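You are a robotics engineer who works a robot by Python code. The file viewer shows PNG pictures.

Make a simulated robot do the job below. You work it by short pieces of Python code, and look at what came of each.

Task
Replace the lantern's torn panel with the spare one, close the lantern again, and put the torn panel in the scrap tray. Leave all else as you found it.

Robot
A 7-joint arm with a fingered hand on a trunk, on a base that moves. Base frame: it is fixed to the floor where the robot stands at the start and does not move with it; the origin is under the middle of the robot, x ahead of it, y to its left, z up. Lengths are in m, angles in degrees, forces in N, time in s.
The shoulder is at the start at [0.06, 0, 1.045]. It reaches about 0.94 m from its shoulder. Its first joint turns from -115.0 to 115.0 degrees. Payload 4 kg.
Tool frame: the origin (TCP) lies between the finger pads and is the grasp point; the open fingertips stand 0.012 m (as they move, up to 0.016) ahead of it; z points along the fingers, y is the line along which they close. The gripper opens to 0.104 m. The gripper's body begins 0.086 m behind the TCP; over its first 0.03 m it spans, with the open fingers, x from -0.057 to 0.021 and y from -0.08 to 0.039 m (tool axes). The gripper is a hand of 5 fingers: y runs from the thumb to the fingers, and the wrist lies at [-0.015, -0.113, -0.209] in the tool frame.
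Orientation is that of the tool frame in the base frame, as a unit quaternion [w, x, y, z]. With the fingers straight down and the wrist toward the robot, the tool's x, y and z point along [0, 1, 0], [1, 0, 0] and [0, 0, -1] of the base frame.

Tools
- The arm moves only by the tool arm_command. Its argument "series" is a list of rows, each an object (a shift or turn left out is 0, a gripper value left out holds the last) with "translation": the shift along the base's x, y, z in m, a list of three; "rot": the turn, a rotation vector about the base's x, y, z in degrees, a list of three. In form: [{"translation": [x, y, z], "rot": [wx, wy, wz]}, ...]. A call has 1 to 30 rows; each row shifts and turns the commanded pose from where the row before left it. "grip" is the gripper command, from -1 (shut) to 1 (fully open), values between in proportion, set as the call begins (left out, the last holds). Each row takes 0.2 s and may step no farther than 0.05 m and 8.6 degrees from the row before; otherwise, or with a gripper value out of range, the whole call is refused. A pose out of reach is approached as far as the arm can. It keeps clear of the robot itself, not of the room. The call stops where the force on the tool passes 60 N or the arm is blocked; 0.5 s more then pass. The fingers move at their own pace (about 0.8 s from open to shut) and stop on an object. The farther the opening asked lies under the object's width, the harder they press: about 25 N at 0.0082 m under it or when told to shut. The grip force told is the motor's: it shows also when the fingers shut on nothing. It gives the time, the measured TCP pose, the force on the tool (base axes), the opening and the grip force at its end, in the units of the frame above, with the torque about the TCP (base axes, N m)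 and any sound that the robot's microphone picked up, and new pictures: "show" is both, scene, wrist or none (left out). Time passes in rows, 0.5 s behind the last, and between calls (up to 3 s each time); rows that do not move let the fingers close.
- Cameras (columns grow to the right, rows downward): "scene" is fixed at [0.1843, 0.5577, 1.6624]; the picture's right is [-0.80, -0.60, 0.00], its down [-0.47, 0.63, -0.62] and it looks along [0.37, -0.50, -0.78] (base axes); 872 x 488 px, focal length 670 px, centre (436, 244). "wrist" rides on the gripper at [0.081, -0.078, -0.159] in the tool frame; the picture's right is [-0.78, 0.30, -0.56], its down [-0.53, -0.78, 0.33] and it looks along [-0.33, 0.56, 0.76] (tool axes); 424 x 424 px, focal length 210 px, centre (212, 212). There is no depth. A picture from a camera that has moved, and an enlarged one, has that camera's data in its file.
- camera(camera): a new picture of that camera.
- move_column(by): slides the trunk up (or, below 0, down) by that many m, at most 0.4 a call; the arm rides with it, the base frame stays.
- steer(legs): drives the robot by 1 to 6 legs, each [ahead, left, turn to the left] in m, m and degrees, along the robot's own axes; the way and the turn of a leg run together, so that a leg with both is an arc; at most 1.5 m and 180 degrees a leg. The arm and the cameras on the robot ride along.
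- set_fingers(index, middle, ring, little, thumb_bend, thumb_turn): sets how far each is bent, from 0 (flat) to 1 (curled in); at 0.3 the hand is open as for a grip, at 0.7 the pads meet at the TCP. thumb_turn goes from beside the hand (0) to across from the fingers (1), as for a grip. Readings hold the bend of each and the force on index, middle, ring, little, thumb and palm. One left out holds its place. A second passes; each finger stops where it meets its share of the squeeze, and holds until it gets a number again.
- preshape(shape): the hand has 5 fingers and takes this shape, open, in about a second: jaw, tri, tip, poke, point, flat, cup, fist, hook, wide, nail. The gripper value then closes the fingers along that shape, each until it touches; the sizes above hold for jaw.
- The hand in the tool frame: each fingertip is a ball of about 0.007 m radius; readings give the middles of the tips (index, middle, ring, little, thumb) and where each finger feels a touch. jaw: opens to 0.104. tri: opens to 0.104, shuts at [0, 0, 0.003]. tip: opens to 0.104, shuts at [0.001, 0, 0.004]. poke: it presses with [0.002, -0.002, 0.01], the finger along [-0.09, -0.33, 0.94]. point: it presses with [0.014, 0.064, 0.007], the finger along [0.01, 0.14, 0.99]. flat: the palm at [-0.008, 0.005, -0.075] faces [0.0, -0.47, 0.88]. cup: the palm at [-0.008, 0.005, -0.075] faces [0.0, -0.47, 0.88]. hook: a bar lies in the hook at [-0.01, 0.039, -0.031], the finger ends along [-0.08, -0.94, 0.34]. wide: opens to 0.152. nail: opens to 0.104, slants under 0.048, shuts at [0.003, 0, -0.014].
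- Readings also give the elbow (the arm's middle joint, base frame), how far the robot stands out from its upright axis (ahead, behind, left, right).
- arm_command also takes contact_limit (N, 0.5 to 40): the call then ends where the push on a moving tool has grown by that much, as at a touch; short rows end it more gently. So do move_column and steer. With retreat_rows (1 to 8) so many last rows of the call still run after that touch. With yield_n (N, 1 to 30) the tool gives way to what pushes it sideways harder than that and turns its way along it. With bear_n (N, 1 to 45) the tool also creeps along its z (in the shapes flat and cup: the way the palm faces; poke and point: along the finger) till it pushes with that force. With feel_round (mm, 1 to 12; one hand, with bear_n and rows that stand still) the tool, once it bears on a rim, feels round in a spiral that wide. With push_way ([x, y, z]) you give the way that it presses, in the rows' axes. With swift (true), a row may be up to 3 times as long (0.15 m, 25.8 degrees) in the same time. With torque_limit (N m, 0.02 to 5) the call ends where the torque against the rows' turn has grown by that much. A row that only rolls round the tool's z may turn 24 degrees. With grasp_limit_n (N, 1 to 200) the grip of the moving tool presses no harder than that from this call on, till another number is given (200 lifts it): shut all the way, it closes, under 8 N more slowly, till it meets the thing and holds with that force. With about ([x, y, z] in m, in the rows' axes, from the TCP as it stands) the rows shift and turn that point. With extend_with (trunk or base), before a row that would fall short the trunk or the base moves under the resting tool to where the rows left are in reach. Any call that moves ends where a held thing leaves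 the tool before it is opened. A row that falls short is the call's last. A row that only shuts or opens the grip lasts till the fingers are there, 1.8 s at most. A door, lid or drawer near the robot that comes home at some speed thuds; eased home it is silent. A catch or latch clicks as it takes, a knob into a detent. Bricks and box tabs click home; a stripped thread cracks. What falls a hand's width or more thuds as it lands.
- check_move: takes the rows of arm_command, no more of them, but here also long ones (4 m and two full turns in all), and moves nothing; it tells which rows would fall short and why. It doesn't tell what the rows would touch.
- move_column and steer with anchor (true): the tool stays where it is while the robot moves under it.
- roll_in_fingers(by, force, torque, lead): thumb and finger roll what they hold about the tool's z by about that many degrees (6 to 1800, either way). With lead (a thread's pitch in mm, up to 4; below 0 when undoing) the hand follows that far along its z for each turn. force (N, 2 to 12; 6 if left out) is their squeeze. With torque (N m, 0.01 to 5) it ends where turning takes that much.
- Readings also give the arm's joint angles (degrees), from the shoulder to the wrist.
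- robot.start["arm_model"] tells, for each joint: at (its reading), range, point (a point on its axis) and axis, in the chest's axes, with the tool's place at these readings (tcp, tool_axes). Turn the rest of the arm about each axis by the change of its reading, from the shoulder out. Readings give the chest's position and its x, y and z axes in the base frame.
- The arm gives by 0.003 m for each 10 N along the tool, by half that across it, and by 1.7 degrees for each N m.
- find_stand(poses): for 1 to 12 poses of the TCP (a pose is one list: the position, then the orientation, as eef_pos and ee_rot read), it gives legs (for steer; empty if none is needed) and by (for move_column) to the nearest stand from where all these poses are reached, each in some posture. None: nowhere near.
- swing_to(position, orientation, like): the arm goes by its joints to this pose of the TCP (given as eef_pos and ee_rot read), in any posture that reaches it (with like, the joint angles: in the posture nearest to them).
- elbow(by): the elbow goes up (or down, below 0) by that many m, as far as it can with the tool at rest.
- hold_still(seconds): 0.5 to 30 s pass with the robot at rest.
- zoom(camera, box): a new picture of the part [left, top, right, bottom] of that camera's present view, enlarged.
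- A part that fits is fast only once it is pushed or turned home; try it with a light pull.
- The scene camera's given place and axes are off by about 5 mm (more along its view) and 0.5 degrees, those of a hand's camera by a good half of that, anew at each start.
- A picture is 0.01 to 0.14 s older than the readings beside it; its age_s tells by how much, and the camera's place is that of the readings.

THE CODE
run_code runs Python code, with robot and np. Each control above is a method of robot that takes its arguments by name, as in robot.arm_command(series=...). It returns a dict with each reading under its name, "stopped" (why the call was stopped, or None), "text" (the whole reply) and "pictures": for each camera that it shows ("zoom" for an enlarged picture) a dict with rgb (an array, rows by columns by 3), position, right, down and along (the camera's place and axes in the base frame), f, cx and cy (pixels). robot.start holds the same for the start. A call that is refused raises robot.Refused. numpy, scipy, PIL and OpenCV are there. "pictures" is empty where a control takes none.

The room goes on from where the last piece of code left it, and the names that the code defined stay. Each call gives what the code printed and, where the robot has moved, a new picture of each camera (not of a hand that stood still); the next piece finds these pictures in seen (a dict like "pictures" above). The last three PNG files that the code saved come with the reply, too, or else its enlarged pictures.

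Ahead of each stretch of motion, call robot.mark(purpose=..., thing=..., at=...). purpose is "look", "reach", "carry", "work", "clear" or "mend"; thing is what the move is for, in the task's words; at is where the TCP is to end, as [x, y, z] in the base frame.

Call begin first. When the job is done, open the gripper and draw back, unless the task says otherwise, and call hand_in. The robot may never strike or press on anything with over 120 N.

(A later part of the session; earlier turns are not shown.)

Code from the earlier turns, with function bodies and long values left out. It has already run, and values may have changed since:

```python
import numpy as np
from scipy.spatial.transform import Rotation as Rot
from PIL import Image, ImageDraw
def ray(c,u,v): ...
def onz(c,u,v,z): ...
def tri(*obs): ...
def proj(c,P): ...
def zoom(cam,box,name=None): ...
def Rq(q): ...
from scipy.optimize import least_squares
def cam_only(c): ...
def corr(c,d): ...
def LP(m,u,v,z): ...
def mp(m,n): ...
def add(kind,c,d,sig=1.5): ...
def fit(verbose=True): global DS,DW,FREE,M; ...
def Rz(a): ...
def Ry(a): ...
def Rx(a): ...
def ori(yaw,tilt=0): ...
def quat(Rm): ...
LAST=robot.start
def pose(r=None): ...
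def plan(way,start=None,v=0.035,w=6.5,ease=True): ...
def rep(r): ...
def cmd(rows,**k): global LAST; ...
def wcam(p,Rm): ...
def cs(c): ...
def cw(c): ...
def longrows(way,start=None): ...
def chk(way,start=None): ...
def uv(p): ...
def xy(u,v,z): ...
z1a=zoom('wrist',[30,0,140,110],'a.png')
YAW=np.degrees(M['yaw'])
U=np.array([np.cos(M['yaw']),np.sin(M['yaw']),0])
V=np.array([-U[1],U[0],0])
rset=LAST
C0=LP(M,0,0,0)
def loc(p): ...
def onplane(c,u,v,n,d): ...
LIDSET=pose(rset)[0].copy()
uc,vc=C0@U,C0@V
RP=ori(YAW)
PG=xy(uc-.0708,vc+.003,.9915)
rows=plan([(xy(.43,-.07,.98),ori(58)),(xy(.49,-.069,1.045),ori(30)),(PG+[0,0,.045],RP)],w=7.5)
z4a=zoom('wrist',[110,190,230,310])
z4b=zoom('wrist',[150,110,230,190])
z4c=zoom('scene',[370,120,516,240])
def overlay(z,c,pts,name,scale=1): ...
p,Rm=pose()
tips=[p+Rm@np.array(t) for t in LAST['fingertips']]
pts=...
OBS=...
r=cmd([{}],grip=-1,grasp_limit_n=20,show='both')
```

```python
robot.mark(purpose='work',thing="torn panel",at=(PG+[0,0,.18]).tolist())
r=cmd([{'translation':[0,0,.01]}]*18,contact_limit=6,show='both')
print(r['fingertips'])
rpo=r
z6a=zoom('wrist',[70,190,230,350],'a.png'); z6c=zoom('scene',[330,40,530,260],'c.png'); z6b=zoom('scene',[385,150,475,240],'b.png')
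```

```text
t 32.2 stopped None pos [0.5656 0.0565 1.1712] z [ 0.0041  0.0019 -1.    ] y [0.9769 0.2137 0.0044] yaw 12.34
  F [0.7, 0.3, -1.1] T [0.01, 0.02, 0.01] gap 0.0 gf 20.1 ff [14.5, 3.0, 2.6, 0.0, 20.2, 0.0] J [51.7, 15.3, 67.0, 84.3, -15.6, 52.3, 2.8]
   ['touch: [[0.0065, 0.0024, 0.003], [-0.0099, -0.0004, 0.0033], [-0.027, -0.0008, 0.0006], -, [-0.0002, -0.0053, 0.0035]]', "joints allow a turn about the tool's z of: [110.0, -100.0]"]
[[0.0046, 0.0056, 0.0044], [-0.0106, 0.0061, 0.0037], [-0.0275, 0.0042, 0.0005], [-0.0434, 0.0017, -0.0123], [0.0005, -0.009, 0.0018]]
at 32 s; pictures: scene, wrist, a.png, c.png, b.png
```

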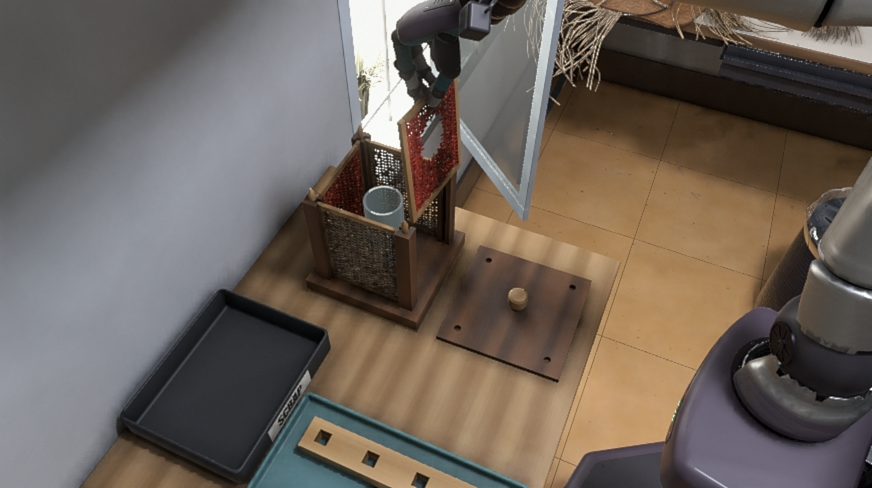

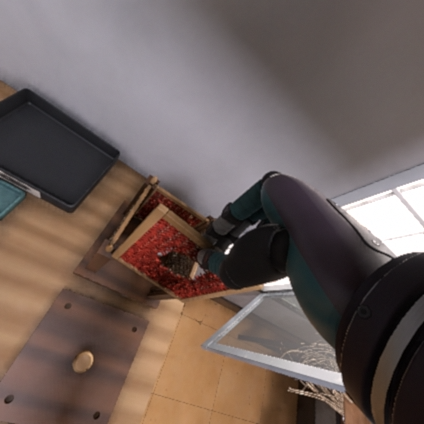

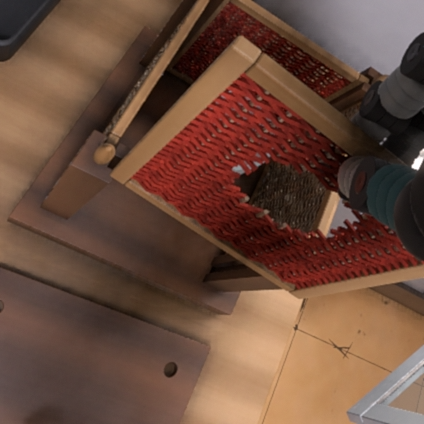

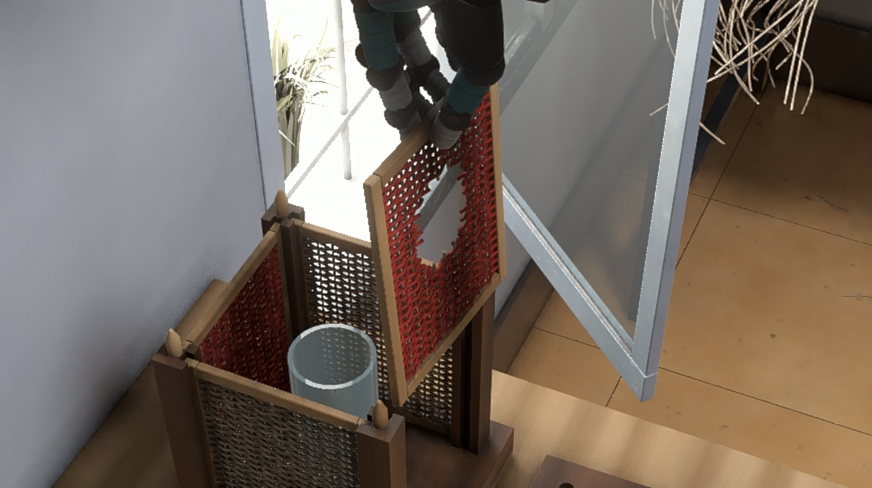

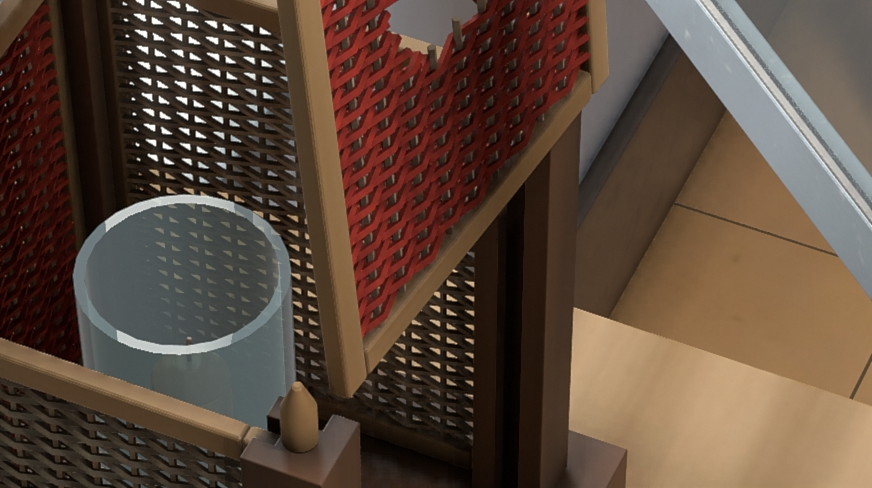

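```python
def tiles(cam,cs_,half,name):
    zs_=[]
    for (u,v) in cs_:
        zs_.append(zoom(cam,[u-half,v-half,u+half,v+half]))
    ims=[]
    for z in zs_:
        a=z['rgb']
        if a.shape[1]>a.shape[0]:
            o=(a.shape[1]-a.shape[0])//2; a=a[:,o:o+a.shape[0]]; z['cx']=z['cx']-o; z['rgb']=a
        ims.append(a)
    Image.fromarray(np.hstack(ims)).save(name)
    w=ims[0].shape[1]
    out=[]
    for i,z in enumerate(zs_):
        c=cam_only(z); c['cx']+=i*w; out.append(c)
    return out
T6s=tiles('scene',[(402,122),(415,220),(459,163)],16,'a.png')
T6w=tiles('wrist',[(160,207),(114,256),(184,301)],24,'b.png')
```

```text
at 32 s; pictures: a.png, b.png
```

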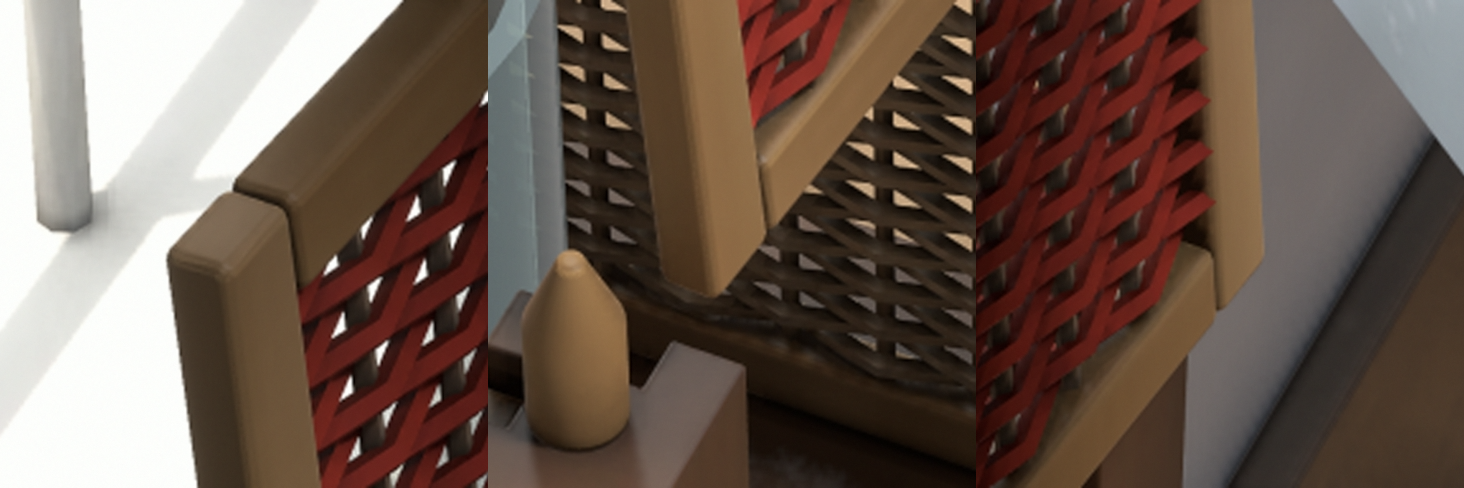

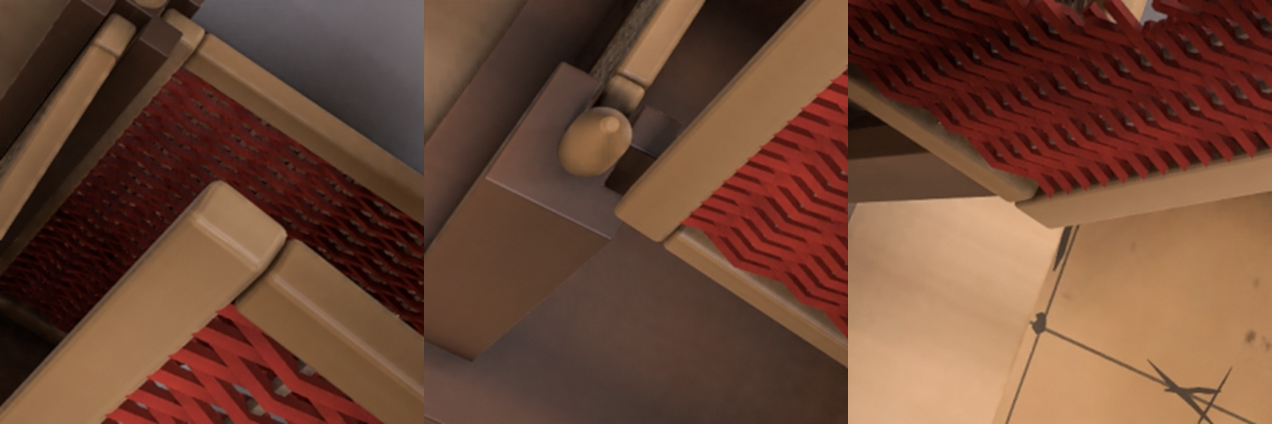

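```python
add('w',T6w[1],{'pinD':(610,125)},2); add('s',T6s[1],{'pinD':(569,259)},3)
fit()
C0=LP(M,0,0,0);YAW=np.degrees(M['yaw']);U=np.array([np.cos(M['yaw']),np.sin(M['yaw']),0]);V=np.array([-U[1],U[0],0]);uc,vc=C0@U,C0@V
print(proj(cw(T6w[1]),mp(M,'pinD')),proj(cs(T6s[1]),mp(M,'pinD')))
PD=dict(w=.127,h=.167,t=.006)
def pc(n,d): return np.array([d['t']/2*{'o':-1,'i':1,'m':0}[n[2]],d['w']/2*{'P':1,'M':-1,'C':0}[n[1]],0 if n[0]=='T' else -d['h']])
def fitpanel(obs,o0,free_dims=False,R0_=None,extra=None):
    Rb=Rz(YAW) if R0_ is None else R0_
    def un(x):
        d=dict(PD)
        if free_dims: d['w'],d['h']=x[6:8]
        return x[:3],Rb@Rot.from_rotvec(x[3:6]).as_matrix(),d
    def res(x):
        o,Rm,d=un(x); r=[]
        for c,n,u,v,sg in obs: r+=list((proj(c,o+Rm@pc(n,d))-[u,v])/sg)
        if extra: r+=list(extra(o,Rm,d))
        return np.array(r)
    s=least_squares(res,np.r_[o0,0,0,0,[.127,.167] if free_dims else []],x_scale=.01)
    o,Rm,d=un(s.x)
    print('dims',d,'rot(UVZ)',np.degrees(s.x[3:6]),'res',np.round(s.fun,1))
    for n in ('TPm','TMm','BPm','BMm'): print(' ',n,loc(o+Rm@pc(n,d)))
    return o,Rm,d
obs=[(cs(T6s[0]),'TPo',228,273,3),(cs(T6s[0]),'TPi',166,252,3),(cs(T6s[1]),'BPo',717,299,3),(cs(T6s[1]),'BPi',661,277,3),(cs(T6s[2]),'BMo',1264,262,3),
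     (cw(T6w[0]),'TPo',187,214,3),(cw(T6w[0]),'TPi',217,175,3),(cw(T6w[1]),'BPo',611,211,2),(cw(T6w[2]),'BMo',1052,229,2)]
o6,R6,d6=fitpanel(obs,pose()[0],True)
p,Rm=pose(); print('in tool',Rm.T@(o6-p),Rm.T@(o6+R6@pc('BCm',d6)-p))
```

```text
{'cx': (0.6348, 0.0002), 'cy': (0.0713, 0.0002), 'yaw': (0.2234, 0.0017), 'zl': (1.0101, 0.0007), 'hl': (0.0949, 0.0002), 'hp': (0.0701, 0.0001), 'ph': (0.0101, 0.0003), 'kh': (0.0328, 0.0006), 'hb': (0.0946, 0.0003), 'zb': (0.8296, 0.0012), 'zt': (0.8035, 0.0017), 'tl': (0.0094, 0.0007)}
DS [ 0.003  -0.0037 -0.0102] [ 0.6249  0.2372 -0.1858]
DW [-0.001   0.0025 -0.0039] [ 0.2823 -0.0986 -0.4339]
{'tc': array([ 0.3385, -0.1666,  0.8031])}
[('s', 'knobbase', [0.2, 1.7]), ('s', 'tc', [-0.1, -1.8]), ('w', 'pinD', [1.5, -0.9])]
[613.0212 123.105 ] [571.5899 259.214 ]
dims {'w': np.float64(0.12789189575251836), 'h': np.float64(0.16535979228438016), 't': 0.006} rot(UVZ) [-0.4402  4.1361 -6.6873] res [ 1.1  0.5 -1.  -0.3  0.2  0.5 -0.8 -0.1  0.5 -0.9 -0.2  0.5  0.6 -0.5
  0.1  0.6 -0.9 -0.6]
  TPm [-0.0652  0.0629  1.1765]
  TMm [-0.08   -0.0641  1.178 ]
  BPm [-0.0771  0.0623  1.0115]
  BMm [-0.092  -0.0647  1.0131]
in tool [-0.0015 -0.0018 -0.006 ] [-0.0023 -0.0145  0.1588]
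at 32 s; pictures: none, as the robot has not moved
```

```python
p,Rm=pose()
Rtp=Rm.T@R6; Btp=Rm.T@(o6+R6@pc('BCm',d6)-p)
def tool_for(B,Rp,Rtp_=None,Btp_=None):
    Rt=Rp@(Rtp if Rtp_ is None else Rtp_).T
    return np.array(B)-Rt@(Btp if Btp_ is None else Btp_),Rt
def RPn(th,yaw=0): return Rz(YAW+yaw)@Ry(-th)
way=[tool_for(xy(.555,-.062,1.042),RPn(-3,-6)),tool_for(xy(.62,.10,1.042),RPn(8,-3)),tool_for(xy(.745,.20,.945),RPn(24)),tool_for(xy(.812,.212,.826),RPn(34))]
for a,b in way: print(uv(a),b[:,2])
fin=[tool_for(xy(.824,.212,.807),RPn(38)),tool_for(xy(.824,.212,.807),RPn(54))]
for a,b in fin: print(uv(a),b[:,2], uv(a+b@np.array([-.015,-.113,-.209])))
chk(way+fin+[(xy(.60,.23,1.0),ori(YAW,-30)),(xy(.40,.36,1.04),ori(YAW)),(xy(.365,.385,.965),ori(YAW)),(xy(.365,.385,1.05),ori(YAW))]);
```

```text
[ 0.5655 -0.0614  1.2012] [ 0.0217  0.016  -0.9996]
[0.5999 0.1028 1.2002] [ 0.2084  0.0495 -0.9768]
[0.682  0.2017 1.0915] [ 0.46    0.1181 -0.88  ]
[0.7245 0.2137 0.9594] [ 0.602   0.1504 -0.7842]
[0.7274 0.2137 0.9339] [ 0.6538  0.1622 -0.739 ] [0.5051 0.1838 1.0135]
[0.6962 0.2137 0.9024] [ 0.827   0.2015 -0.5248] [0.4605 0.1838 0.9176]
every row is in reach
fingertips at the last pose, as now bent (base frame): [[0.275, 0.463, 1.044], [0.279, 0.447, 1.046], [0.281, 0.43, 1.049], [0.282, 0.415, 1.061], [0.262, 0.454, 1.047]]
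at 32 s; pictures: scene, wrist
```

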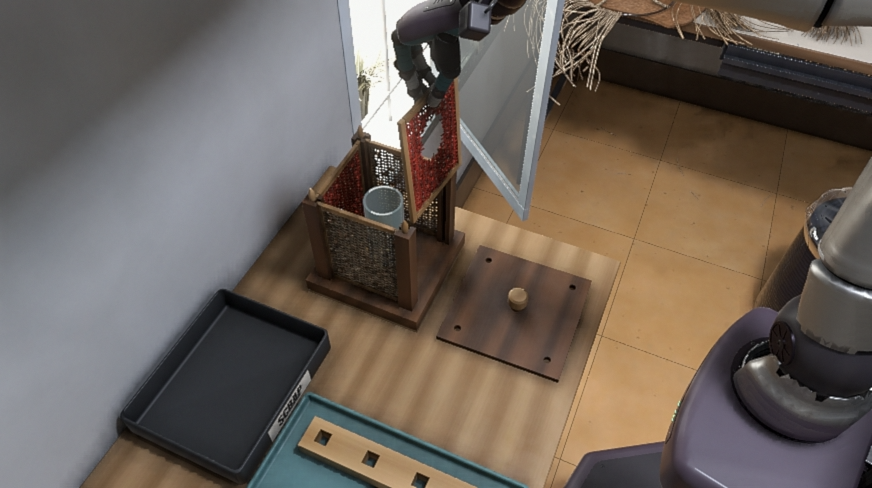

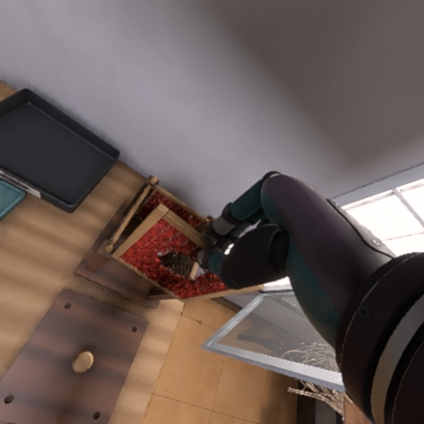

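```python
robot.mark(purpose='carry',thing="torn panel",at=fin[-1][0].tolist())
rows=plan(way,v=.028,w=5); print(len(rows))
r=cmd(rows,show='both')
r7=r
z7=zoom('scene',[110,270,370,488],'a.png'); z7w=zoom('wrist',[70,170,250,350],'b.png')
p,Rm=pose()
Rp=Rm@Rtp; Bp=p+Rm@Btp; op=Bp-Rp@pc('BCm',d6)
pts=[op+Rp@pc(n,d6) for n in ('TPo','TMo','BPo','BMo','TPi','TMi','BPi','BMi')]
overlay(z7,cs(z7),pts,'a.png');overlay(z7w,cw(z7w),pts,'b.png',2)
```

```text
20
t 37.2 stopped None pos [0.661  0.3702 0.9585] z [ 0.6027  0.145  -0.7847] y [0.7351 0.2819 0.6166] yaw 18.13
  F [-0.4, 0.7, -0.4] T [-0.02, 0.02, -0.01] gap 0.0 gf 20.2 ff [13.5, 2.4, 2.4, 0.0, 18.4, 0.1] J [-12.9, 48.5, 34.1, 91.3, -144.7, 44.4, 128.6]
   ['touch: [[0.0057, 0.0027, 0.0033], [-0.0103, 0.0006, 0.003], [-0.0282, 0.0005, 0.0006], -, [-0.0009, -0.0054, 0.0024]]', "joints allow a turn about the tool's z of: [120.0, -350.0]"]
at 37 s; pictures: scene, wrist, a.png, b.png
```

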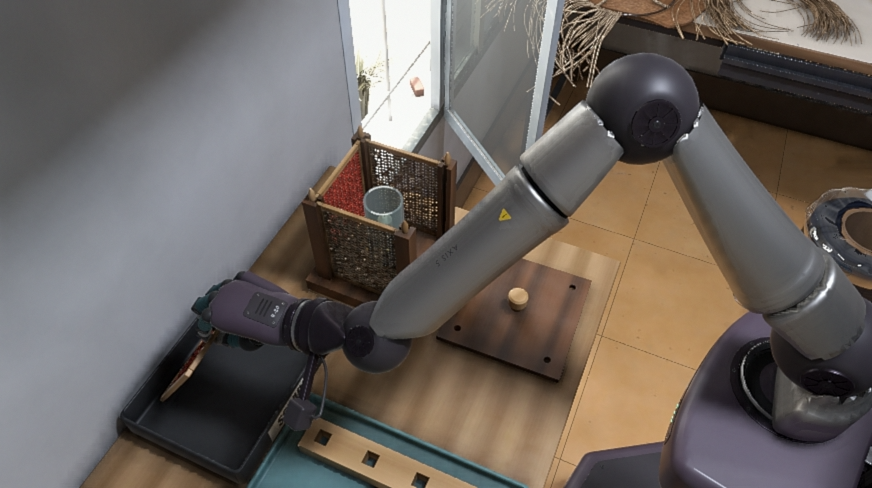

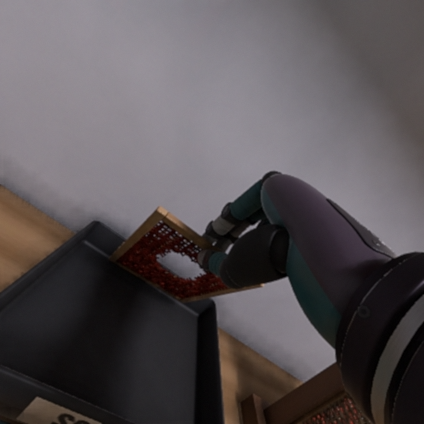

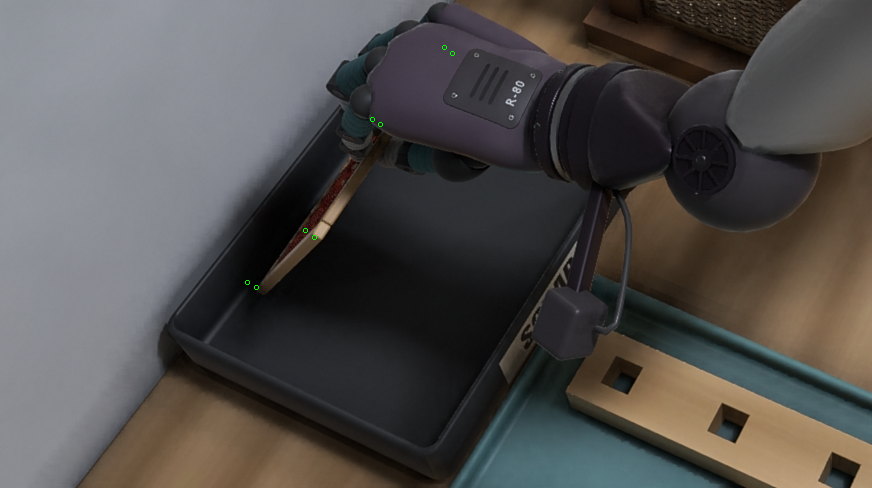

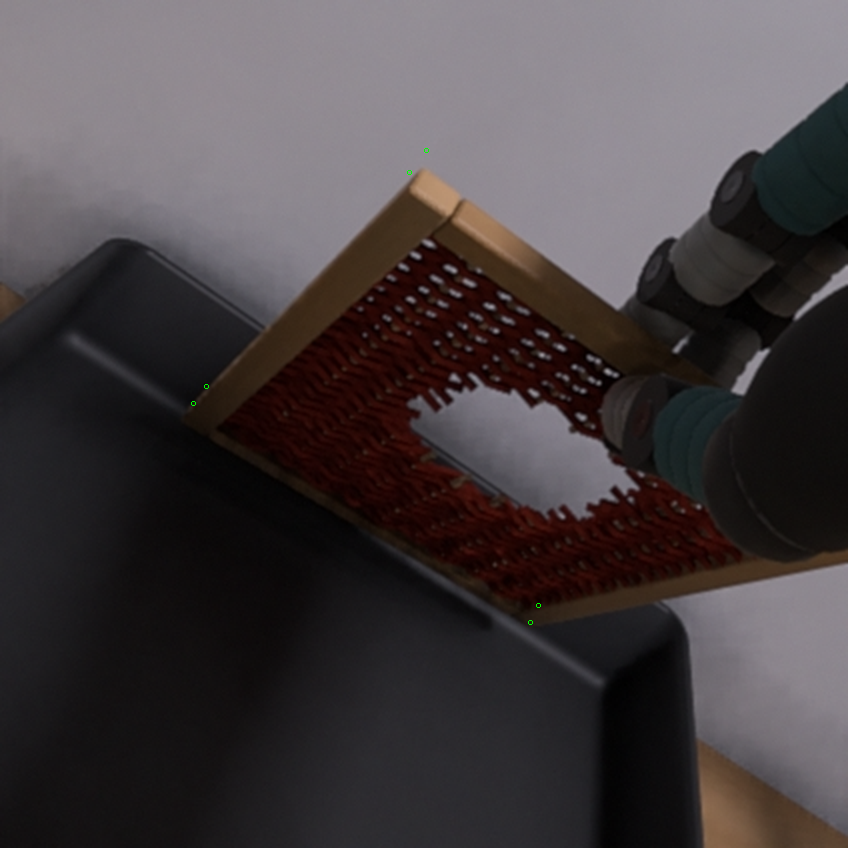

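```python
PD=dict(w=.1279,h=.1654,t=.006)
obs=[(cs(z7),'TPo',321,241,1.5),(cs(z7),'TPi',312,234,1.5),(cs(z7),'BPo',264,293,1.5),(cs(z7),'BPi',256,287,1.5),
     (cw(z7w),'TPo',202,93,1.5),(cw(z7w),'TPi',211,83,1.5),(cw(z7w),'BPo',92,208,1.5),(cw(z7w),'BMo',265,312.5,1.5)]
o7,R7,d7=fitpanel(obs,op,False,R0_=Rp)
p,Rm=pose()
Rtp=Rm.T@R7; Btp=Rm.T@(o7+R7@pc('BCm',PD)-p); print(Btp,Rtp)
for n in ('BPm','BMm','TPm','TMm'): print(n,uv(o7+R7@pc(n,PD)))
for q in [(35,169),(301,343)]: print('floor corner',uv(onz(cw(z7w),*q,.806)))
print(r7['elbow'])
```

```text
dims {'w': 0.1279, 'h': 0.1654, 't': 0.006} rot(UVZ) [0.1987 0.6063 1.9599] res [ 0.7 -1.   0.1 -0.5 -0.1 -0.7 -0.4 -0.1 -0.2  0.3 -0.8 -0.9 -0.5  0.4
 -0.1  0. ]
  TPm [0.0833 0.3472 0.9605]
  TMm [0.0872 0.2194 0.9634]
  BPm [0.1743 0.3468 0.8223]
  BMm [0.1781 0.219  0.8252]
[-0.002  -0.0176  0.1581] [[-0.0747  0.9972  0.0006]
 [ 0.9934  0.0744  0.0869]
 [ 0.0866  0.007  -0.9962]]
BPm [0.8091 0.2757 0.8223]
BMm [0.813  0.1479 0.8252]
TPm [0.7182 0.2761 0.9605]
TMm [0.722  0.1483 0.9634]
floor corner [0.8267 0.3155 0.806 ]
floor corner [0.8267 0.1017 0.806 ]
[0.3173, 0.0577, 1.2775]
at 37 s; pictures: none, as the robot has not moved
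```

```python
Bf=xy(.8225,.209,.8075)
w1=tool_for(Bf+[0,0,.001],RPn(39))
Rt1=w1[1]
def tiltV(Rm,a): return Rot.from_rotvec(-V*np.radians(a)).as_matrix()@Rm
L=np.linalg.norm(Btp[1:])
def tcp_at(a): return Bf+L*(-np.sin(np.radians(a))*U+np.cos(np.radians(a))*np.array([0,0,1.]))+V*((w1[0]-Bf)@V)
t1=np.degrees(np.arctan2(Rt1[:,2]@U,-Rt1[2,2])); a1=np.degrees(np.arctan2(-(w1[0]-Bf)@U,(w1[0]-Bf)[2])); print(t1,a1)
way=[w1,(tcp_at(47),tiltV(Rt1,49.5-t1)),(tcp_at(56),tiltV(Rt1,55-t1))]
for a,b in way: print(uv(a))
chk(way)
r=cmd(plan(way,v=.012,w=3),contact_limit=6,show='both')
z8=zoom('scene',[110,270,370,488],'a.png'); z8w=zoom('wrist',[40,170,290,420],'b.png')
```

```text
43.97041043412843 37.47841560608476
[0.7253 0.2112 0.9343]
[0.7062 0.2112 0.916 ]
[0.6907 0.2112 0.8964]
every row is in reach
fingertips at the last pose, as now bent (base frame): [[0.63, 0.365, 0.899], [0.634, 0.349, 0.9], [0.635, 0.332, 0.902], [0.628, 0.315, 0.907], [0.622, 0.357, 0.888]]
t 40.9 stopped None pos [0.6259 0.3579 0.8966] z [ 0.7972  0.1939 -0.5717] y [0.5384 0.2002 0.8186] yaw 15.88
  F [-0.1, -0.1, 0.1] T [0.04, -0.05, -0.04] gap 0.0 gf 19.5 ff [13.8, 2.5, 1.7, 0.0, 17.8, 0.0] J [-20.4, 59.4, 24.5, 98.7, -163.8, 74.8, 150.1]
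   ['touch: [[0.0061, 0.0011, 0.0039], [-0.0109, 0.0006, 0.0041], [-0.0285, 0.0006, 0.0011], -, [-0.0014, -0.0051, 0.0027]]', "joints allow a turn about the tool's z of: [100.0, 0.0]"]
at 41 s; pictures: scene, wrist, a.png, b.png
```

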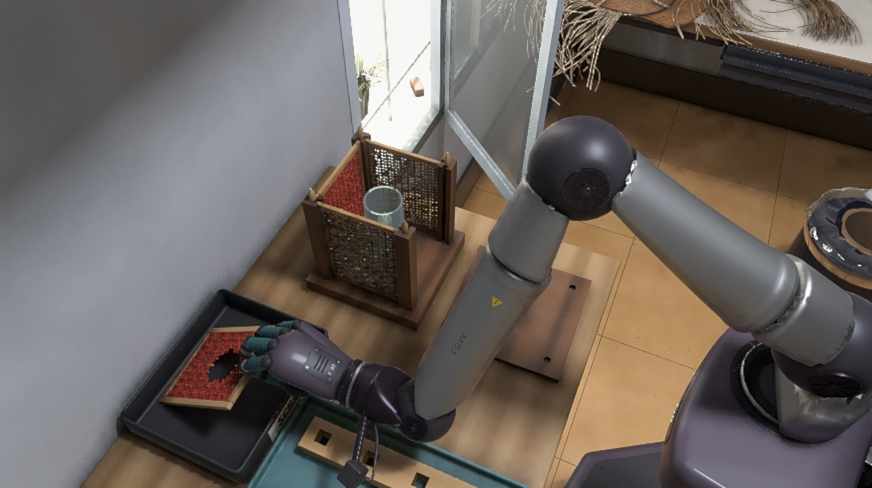

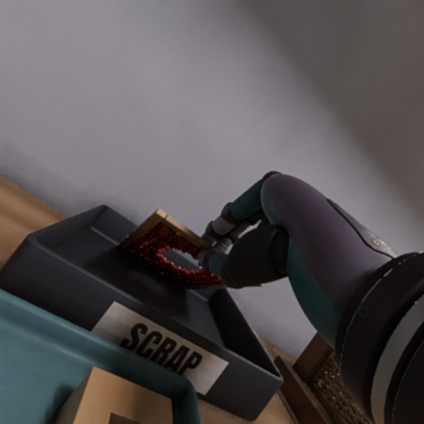

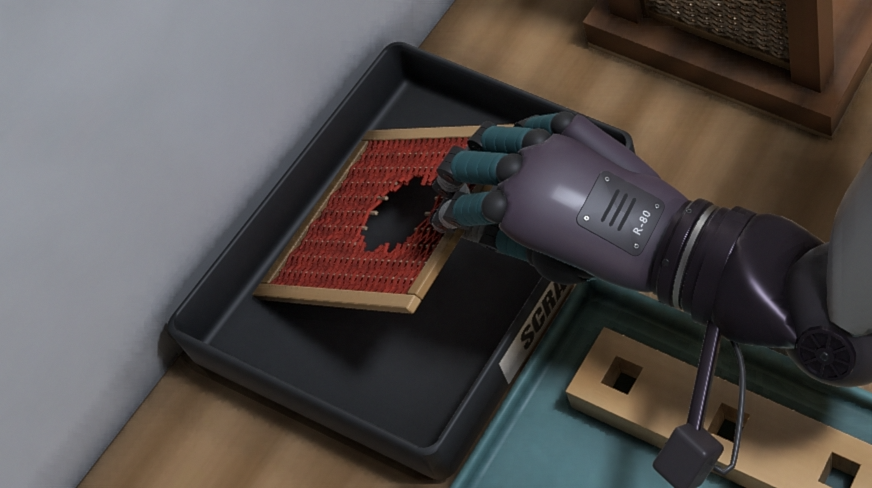

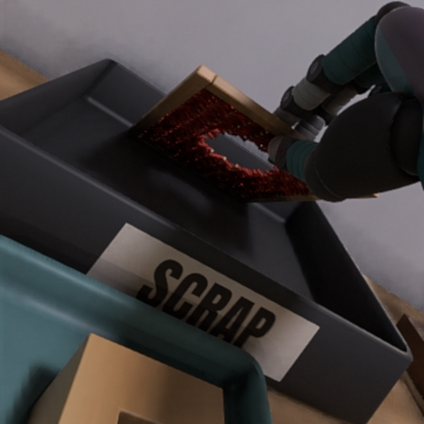

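```python
for q in [(253,295),(366,132)]: print(uv(onz(cs(z8),*q,.810)))
robot.mark(purpose='clear',thing="torn panel",at=xy(.665,.213,.915).tolist())
r=cmd([{},{}],grip=0.55,show='both')
print(r['fingertips'])
z8=zoom('scene',[110,270,370,488],'a.png')
```

```text
[0.8178 0.2772 0.81  ]
[0.8251 0.1507 0.81  ]
t 42.4 stopped None pos [0.6259 0.3578 0.8966] z [ 0.797   0.1894 -0.5735] y [0.5402 0.2011 0.8172] yaw 15.69
  F [-1.0, 0.0, -0.7] T [-0.03, -0.02, -0.03] gap 0.0805 gf 0.1 ff [0.1, 0.1, 0.0, 0.1, 0.2, 0.1] J [-20.4, 59.3, 24.5, 98.7, -163.8, 74.7, 150.0]
   ['mean force: [0.12, -0.03, -0.14]', "joints allow a turn about the tool's z of: [100.0, 0.0]"]
[[0.0067, 0.0472, 0.0035], [-0.011, 0.0474, 0.0046], [-0.0282, 0.0478, -0.0001], [-0.0434, 0.0474, -0.0147], [0.0008, -0.0497, 0.0024]]
at 42 s; pictures: scene, wrist, a.png
```

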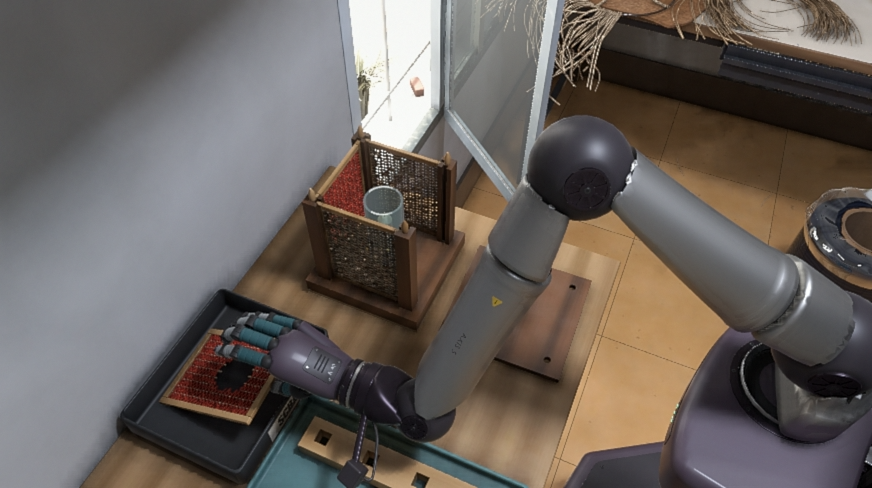

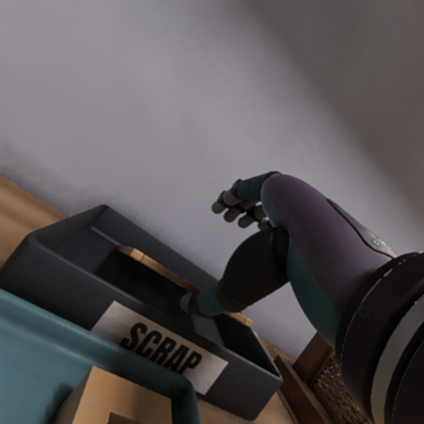

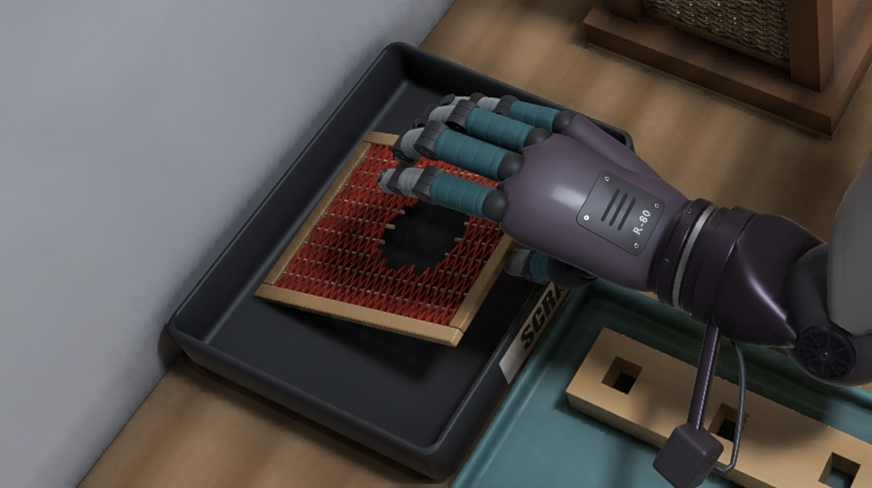

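```python
p,Rm=pose()
r=cmd([{'translation':(-.006*U+[0,0,.001]).tolist()},{'translation':(-.009*U+[0,0,.003]).tolist()},{'translation':(-.011*U+[0,0,.008]).tolist()}])
RP=ori(YAW)
SG0=xy(.364,.386,.9635)
robot.mark(purpose='reach',thing="spare panel",at=SG0.tolist())
way=[(xy(.625,.222,.99),ori(YAW+1,-33)),(xy(.49,.31,1.05),ori(YAW,-10)),(SG0+[0,0,.06],RP)]
chk(way)
r=cmd(plan(way,v=.032,w=6),grip=-0.3,show='both')
r9=r
z9=zoom('scene',[110,270,370,488],'a.png');z9w=zoom('wrist',[90,170,270,350],'b.png')
```

```text
t 43.5 stopped None pos [0.5991 0.3515 0.9073] z [ 0.7961  0.1905 -0.5744] y [0.5412 0.2006 0.8166] yaw 15.74
  F [0.2, 0.2, 0.0] T [-0.05, 0.01, 0.03] gap 0.0786 gf 0.0 ff [0.0, 0.0, 0.0, 0.0, 0.0, 0.1] J [-20.4, 56.2, 25.6, 104.2, -162.3, 77.4, 150.0]
   ["joints allow a turn about the tool's z of: [90.0, -10.0]"]
every row is in reach
fingertips at the last pose, as now bent (base frame): [[0.314, 0.474, 1.021], [0.318, 0.457, 1.021], [0.322, 0.441, 1.025], [0.326, 0.426, 1.04], [0.223, 0.447, 1.022]]
t 47.0 stopped None pos [0.27   0.4577 1.0245] z [ 0.0028  0.0003 -1.    ] y [0.9763 0.2165 0.0028] yaw 12.5
  F [0.3, -0.2, 0.1] T [0.0, -0.03, 0.05] gap 0.0365 gf 0.0 ff [0.0, 0.0, 0.0, 0.0, 0.1, 0.0] J [-36.8, 25.6, 51.6, 96.1, -61.5, 67.8, 96.4]
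   ["joints allow a turn about the tool's z of: [90.0, -190.0]"]
at 47 s; pictures: scene, wrist, a.png, b.png
```

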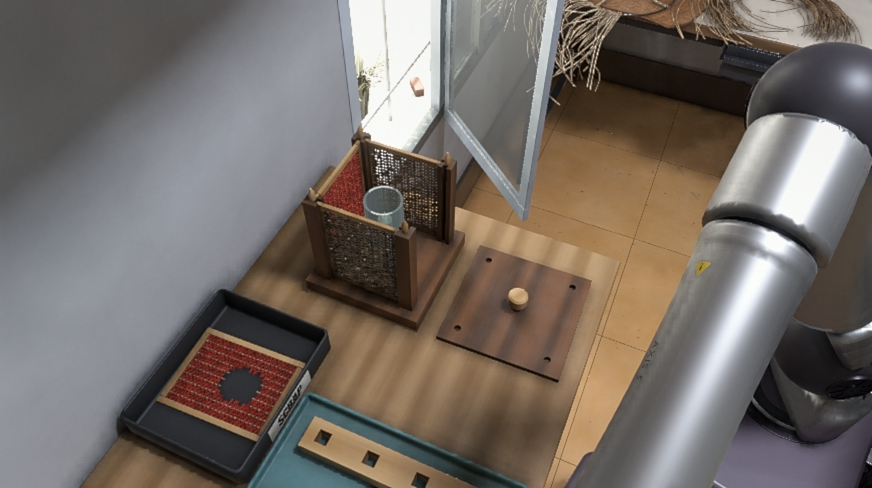

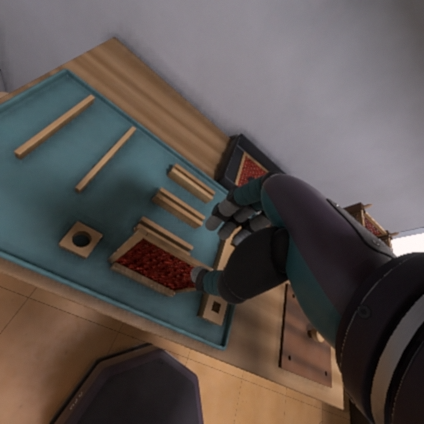

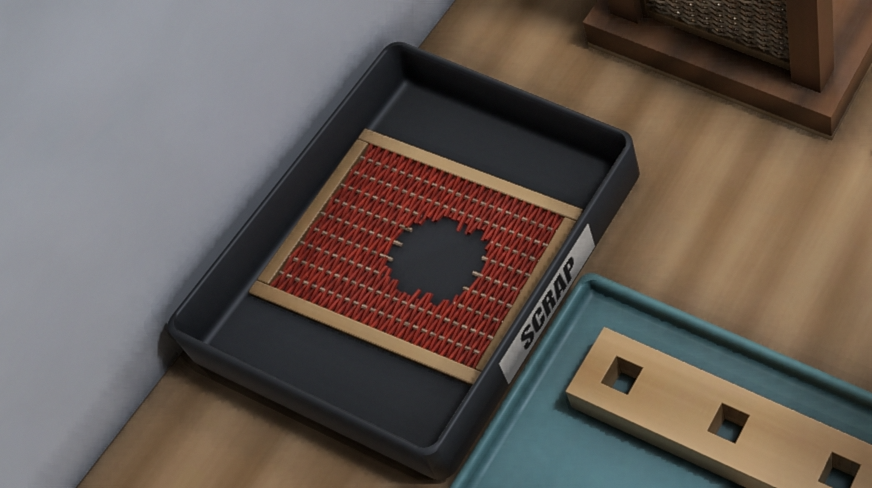

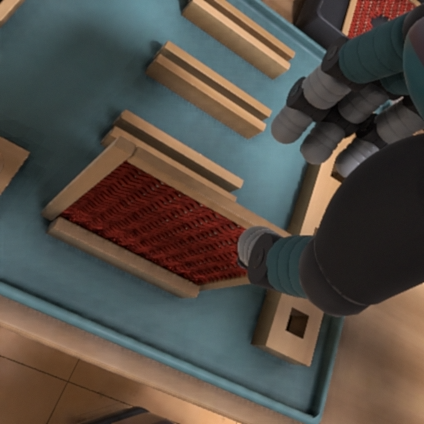

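```python
W9=seen['wrist']
T9w=tiles('wrist',[(142,232),(112,260),(178,290)],22,'a.png')
im=Image.fromarray(z1a['rgb']).resize((848,848),Image.LANCZOS); im.save('b.png')
```

```text
at 47 s; pictures: a.png, b.png
```

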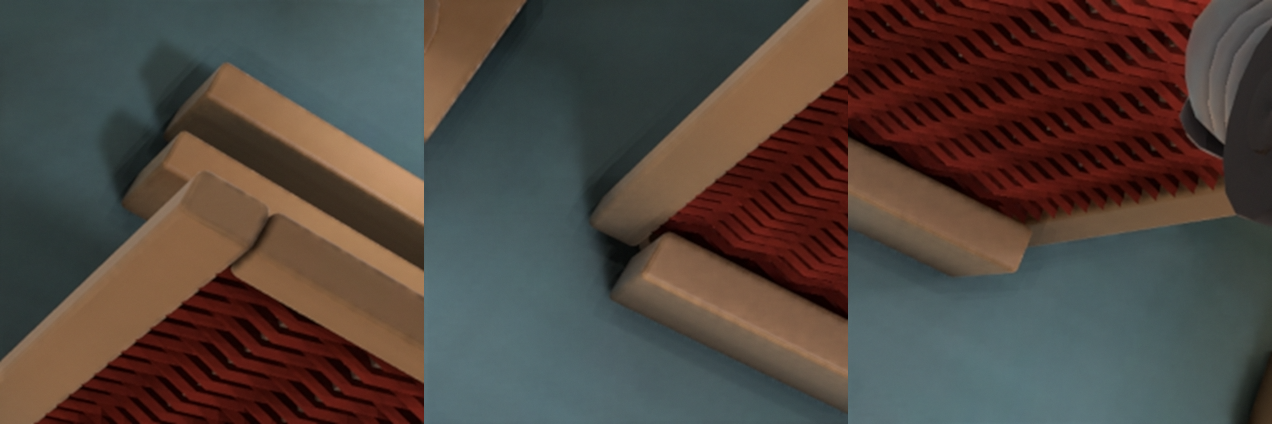

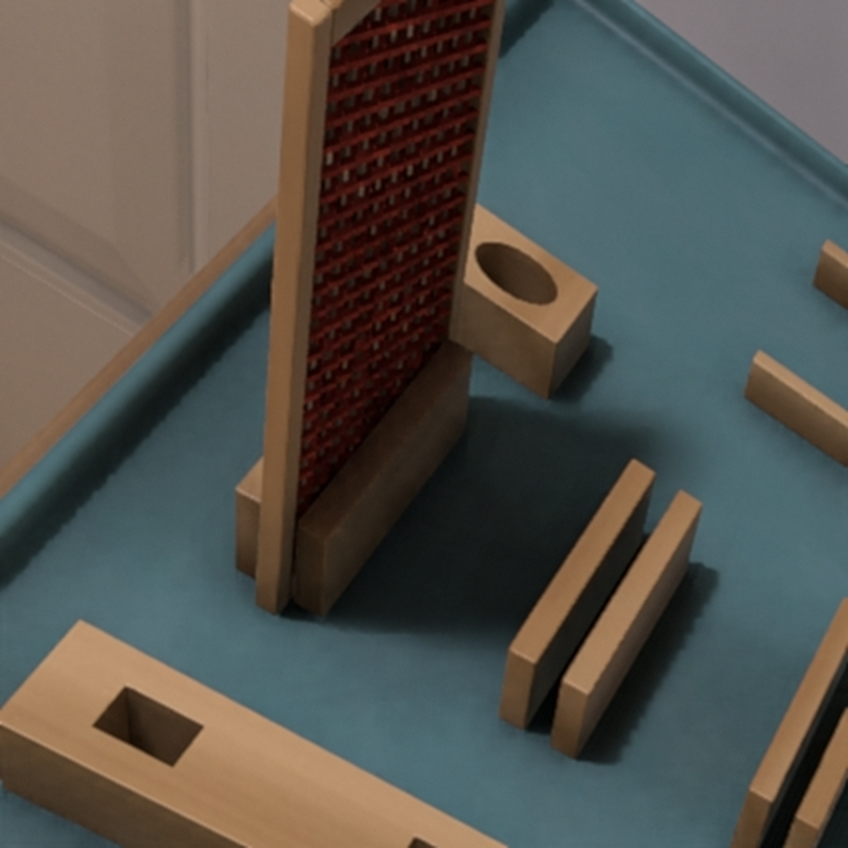

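```python
obs=[(cw(T9w[0]),'TPo',178,205,3),(cw(T9w[0]),'TPi',204,168,3),(cw(T9w[1]),'BPo',587,221,3),
     (cw(z1a),'TMo',144,2.3,1.5),(cw(z1a),'TMi',158,10.3,1.5),(cw(z1a),'BMo',128,301.3,1.5),(cw(z1a),'BMi',138.3,308,1.5)]
o9,R9,d9=fitpanel(obs,xy(.364,.386,.97),False)
for n in ('TPm','TMm','BPm','BMm','TCm'): print(n,uv(o9+R9@pc(n,PD)))
pts=[o9+R9@pc(n,PD) for n in ('TPo','TMo','BPo','BMo','TPi','TMi')]+[o9+R9@np.array([s*.003,v,0]) for s in(-1,1) for v in np.linspace(-.05,.05,6)]
overlay(z9w,cw(z9w),pts,'b.png',2)
```

```text
dims {'w': 0.1279, 'h': 0.1654, 't': 0.006} rot(UVZ) [0.0458 1.4502 0.1879] res [-0.1  1.4  0.3 -1.6 -0.4  0.1 -0.4 -1.3  0.4  0.8 -0.5  0.6  0.3  0.5]
  TPm [-0.2687  0.5149  0.9748]
  TMm [-0.2682  0.387   0.9747]
  BPm [-0.2728  0.515   0.8095]
  BMm [-0.2724  0.3871  0.8094]
TPm [0.3662 0.4438 0.9748]
TMm [0.3666 0.3159 0.9747]
BPm [0.362  0.4439 0.8095]
BMm [0.3624 0.316  0.8094]
TCm [0.3664 0.3799 0.9748]
at 47 s; pictures: b.png
```

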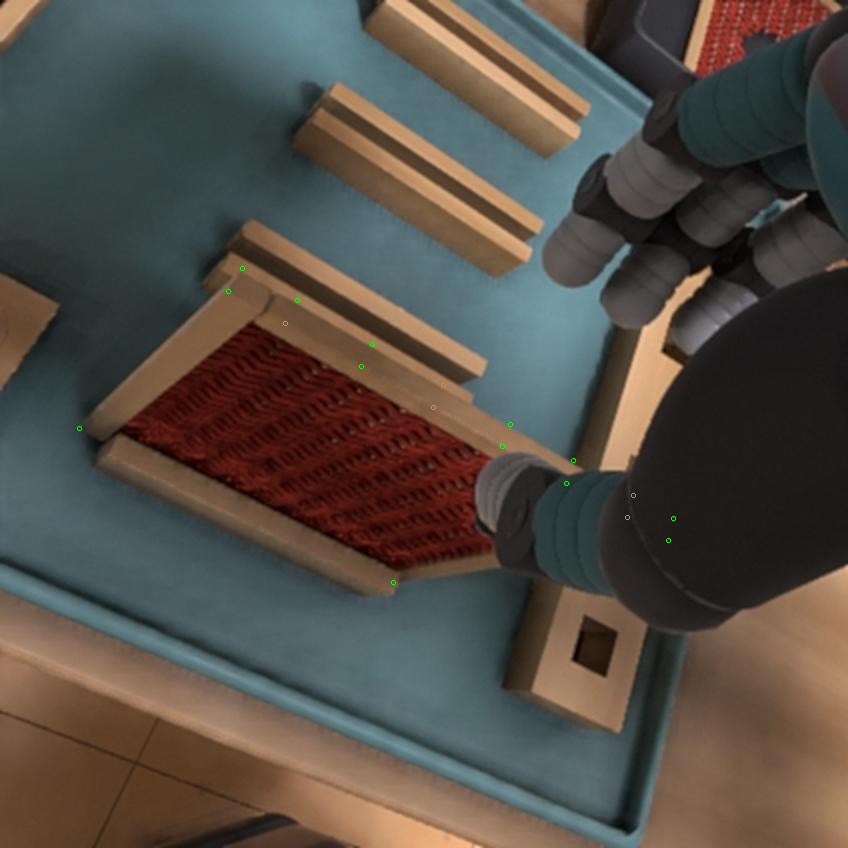

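```python
Rtp0=ori(0).T@ (Rz(-4.8)@Ry(4.3))   # expected panel axes in the tool frame
RS=R9@Rtp0.T
SG=o9-RS@np.array([-.0015,-.0015,-.0063])
print(uv(SG),RS)
robot.mark(purpose='reach',thing="spare panel",at=SG.tolist())
r=cmd(plan([(SG+[0,0,.025],RS),(SG+[0,0,.001],RS)],v=.018))
r=cmd([{}],grip=-1,grasp_limit_n=20,show='both')
print(r['fingertips'],uv(pose()[0]))
z10=zoom('wrist',[90,170,270,350],'b.png')
```

```text
[0.3681 0.3815 0.9686] [[-0.3054  0.951   0.0483]
 [ 0.9522  0.3052  0.012 ]
 [-0.0033  0.0496 -0.9988]]
t 48.5 stopped None pos [0.2747 0.4543 0.9706] z [ 0.0466  0.0131 -0.9988] y [0.95   0.3084 0.0483] yaw 17.98
  F [0.9, 0.1, 0.2] T [-0.02, 0.01, 0.01] gap 0.0365 gf 0.1 ff [0.1, 0.0, 0.0, 0.0, 0.1, 0.0] J [-37.3, 28.2, 49.2, 103.7, -71.1, 59.6, 102.5]
   ["joints allow a turn about the tool's z of: [140.0, -240.0]"]
t 50.6 stopped None pos [0.2743 0.4545 0.971 ] z [ 0.0454  0.0116 -0.9989] y [0.9487 0.3126 0.0467] yaw 18.23
  F [-1.1, 0.4, 1.0] T [-0.01, 0.01, 0.1] gap 0.0 gf 20.2 ff [8.4, 6.6, 4.0, 0.0, 19.6, 0.0] J [-37.2, 28.3, 49.3, 103.7, -71.1, 59.6, 102.3]
   ['mean force: [-0.32, 0.13, 0.46]', 'touch: [[0.006, 0.0033, 0.0033], [-0.0092, 0.0014, 0.0037], [-0.0277, -0.0004, -0.0005], -, [-0.0001, -0.0044, 0.0043]]', "joints allow a turn about the tool's z of: [140.0, -240.0]"]
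[[0.0064, 0.0075, 0.0038], [-0.0113, 0.007, 0.004], [-0.0278, 0.0054, 0.0012], [-0.0436, 0.0031, -0.0114], [0.0005, -0.0077, 0.003]] [0.3682 0.3824 0.971 ]
at 51 s; pictures: scene, wrist, b.png
```

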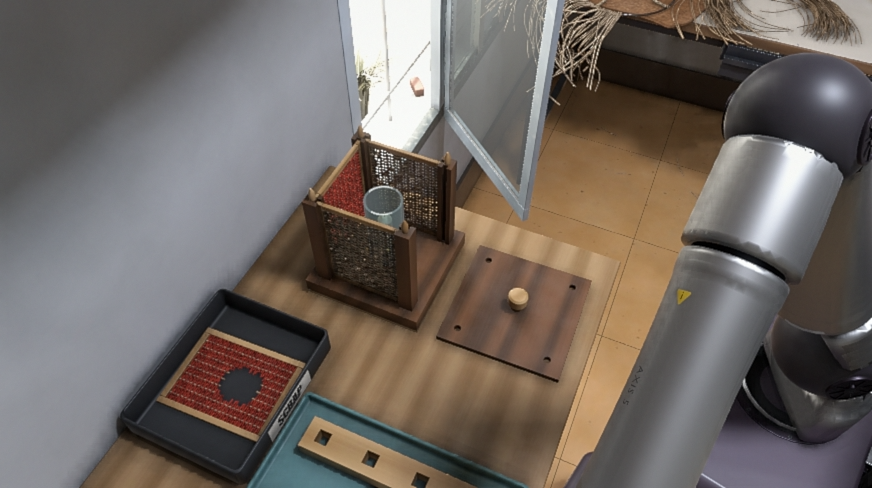

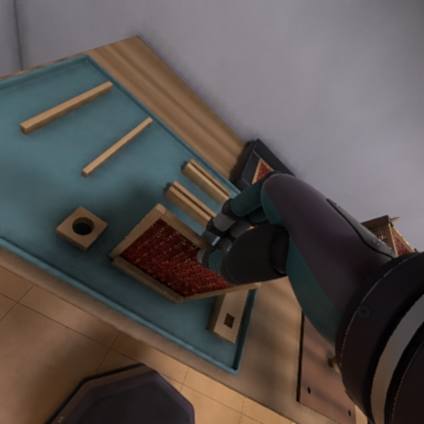

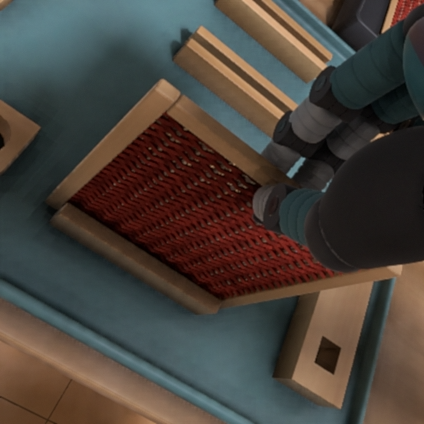

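```python
robot.mark(purpose='carry',thing="spare panel",at=xy(uc-.0708,vc,1.18).tolist())
up=R9[:,2]
r=cmd([{'translation':(up*.01).tolist()}]*5,contact_limit=6,show='wrist')
print(r['fingertips'])
T11w=tiles('wrist',[(160,207),(114,256),(184,301),(255,284)],24,'b.png')
```

```text
t 53.1 stopped None pos [0.2738 0.4541 1.0208] z [ 0.0466  0.0131 -0.9988] y [0.9495 0.3099 0.0484] yaw 18.07
  F [0.5, -0.1, 0.1] T [0.01, 0.01, -0.02] gap 0.0 gf 20.5 ff [11.2, 6.5, 1.5, 0.0, 19.0, 0.0] J [-34.8, 23.5, 51.8, 100.1, -64.2, 62.2, 94.4]
   ['touch: [[0.0068, 0.0052, 0.0044], [-0.0099, 0.0004, 0.0046], [-0.0256, -0.003, -0.0007], -, [0.0005, -0.0033, 0.0039]]', "joints allow a turn about the tool's z of: [110.0, -190.0]"]
[[0.005, 0.0094, 0.0044], [-0.0106, 0.0051, 0.0051], [-0.0269, 0.0023, 0.0004], [-0.0436, 0.0031, -0.0114], [0.001, -0.0079, 0.0041]]
at 53 s; pictures: scene, wrist, b.png
```

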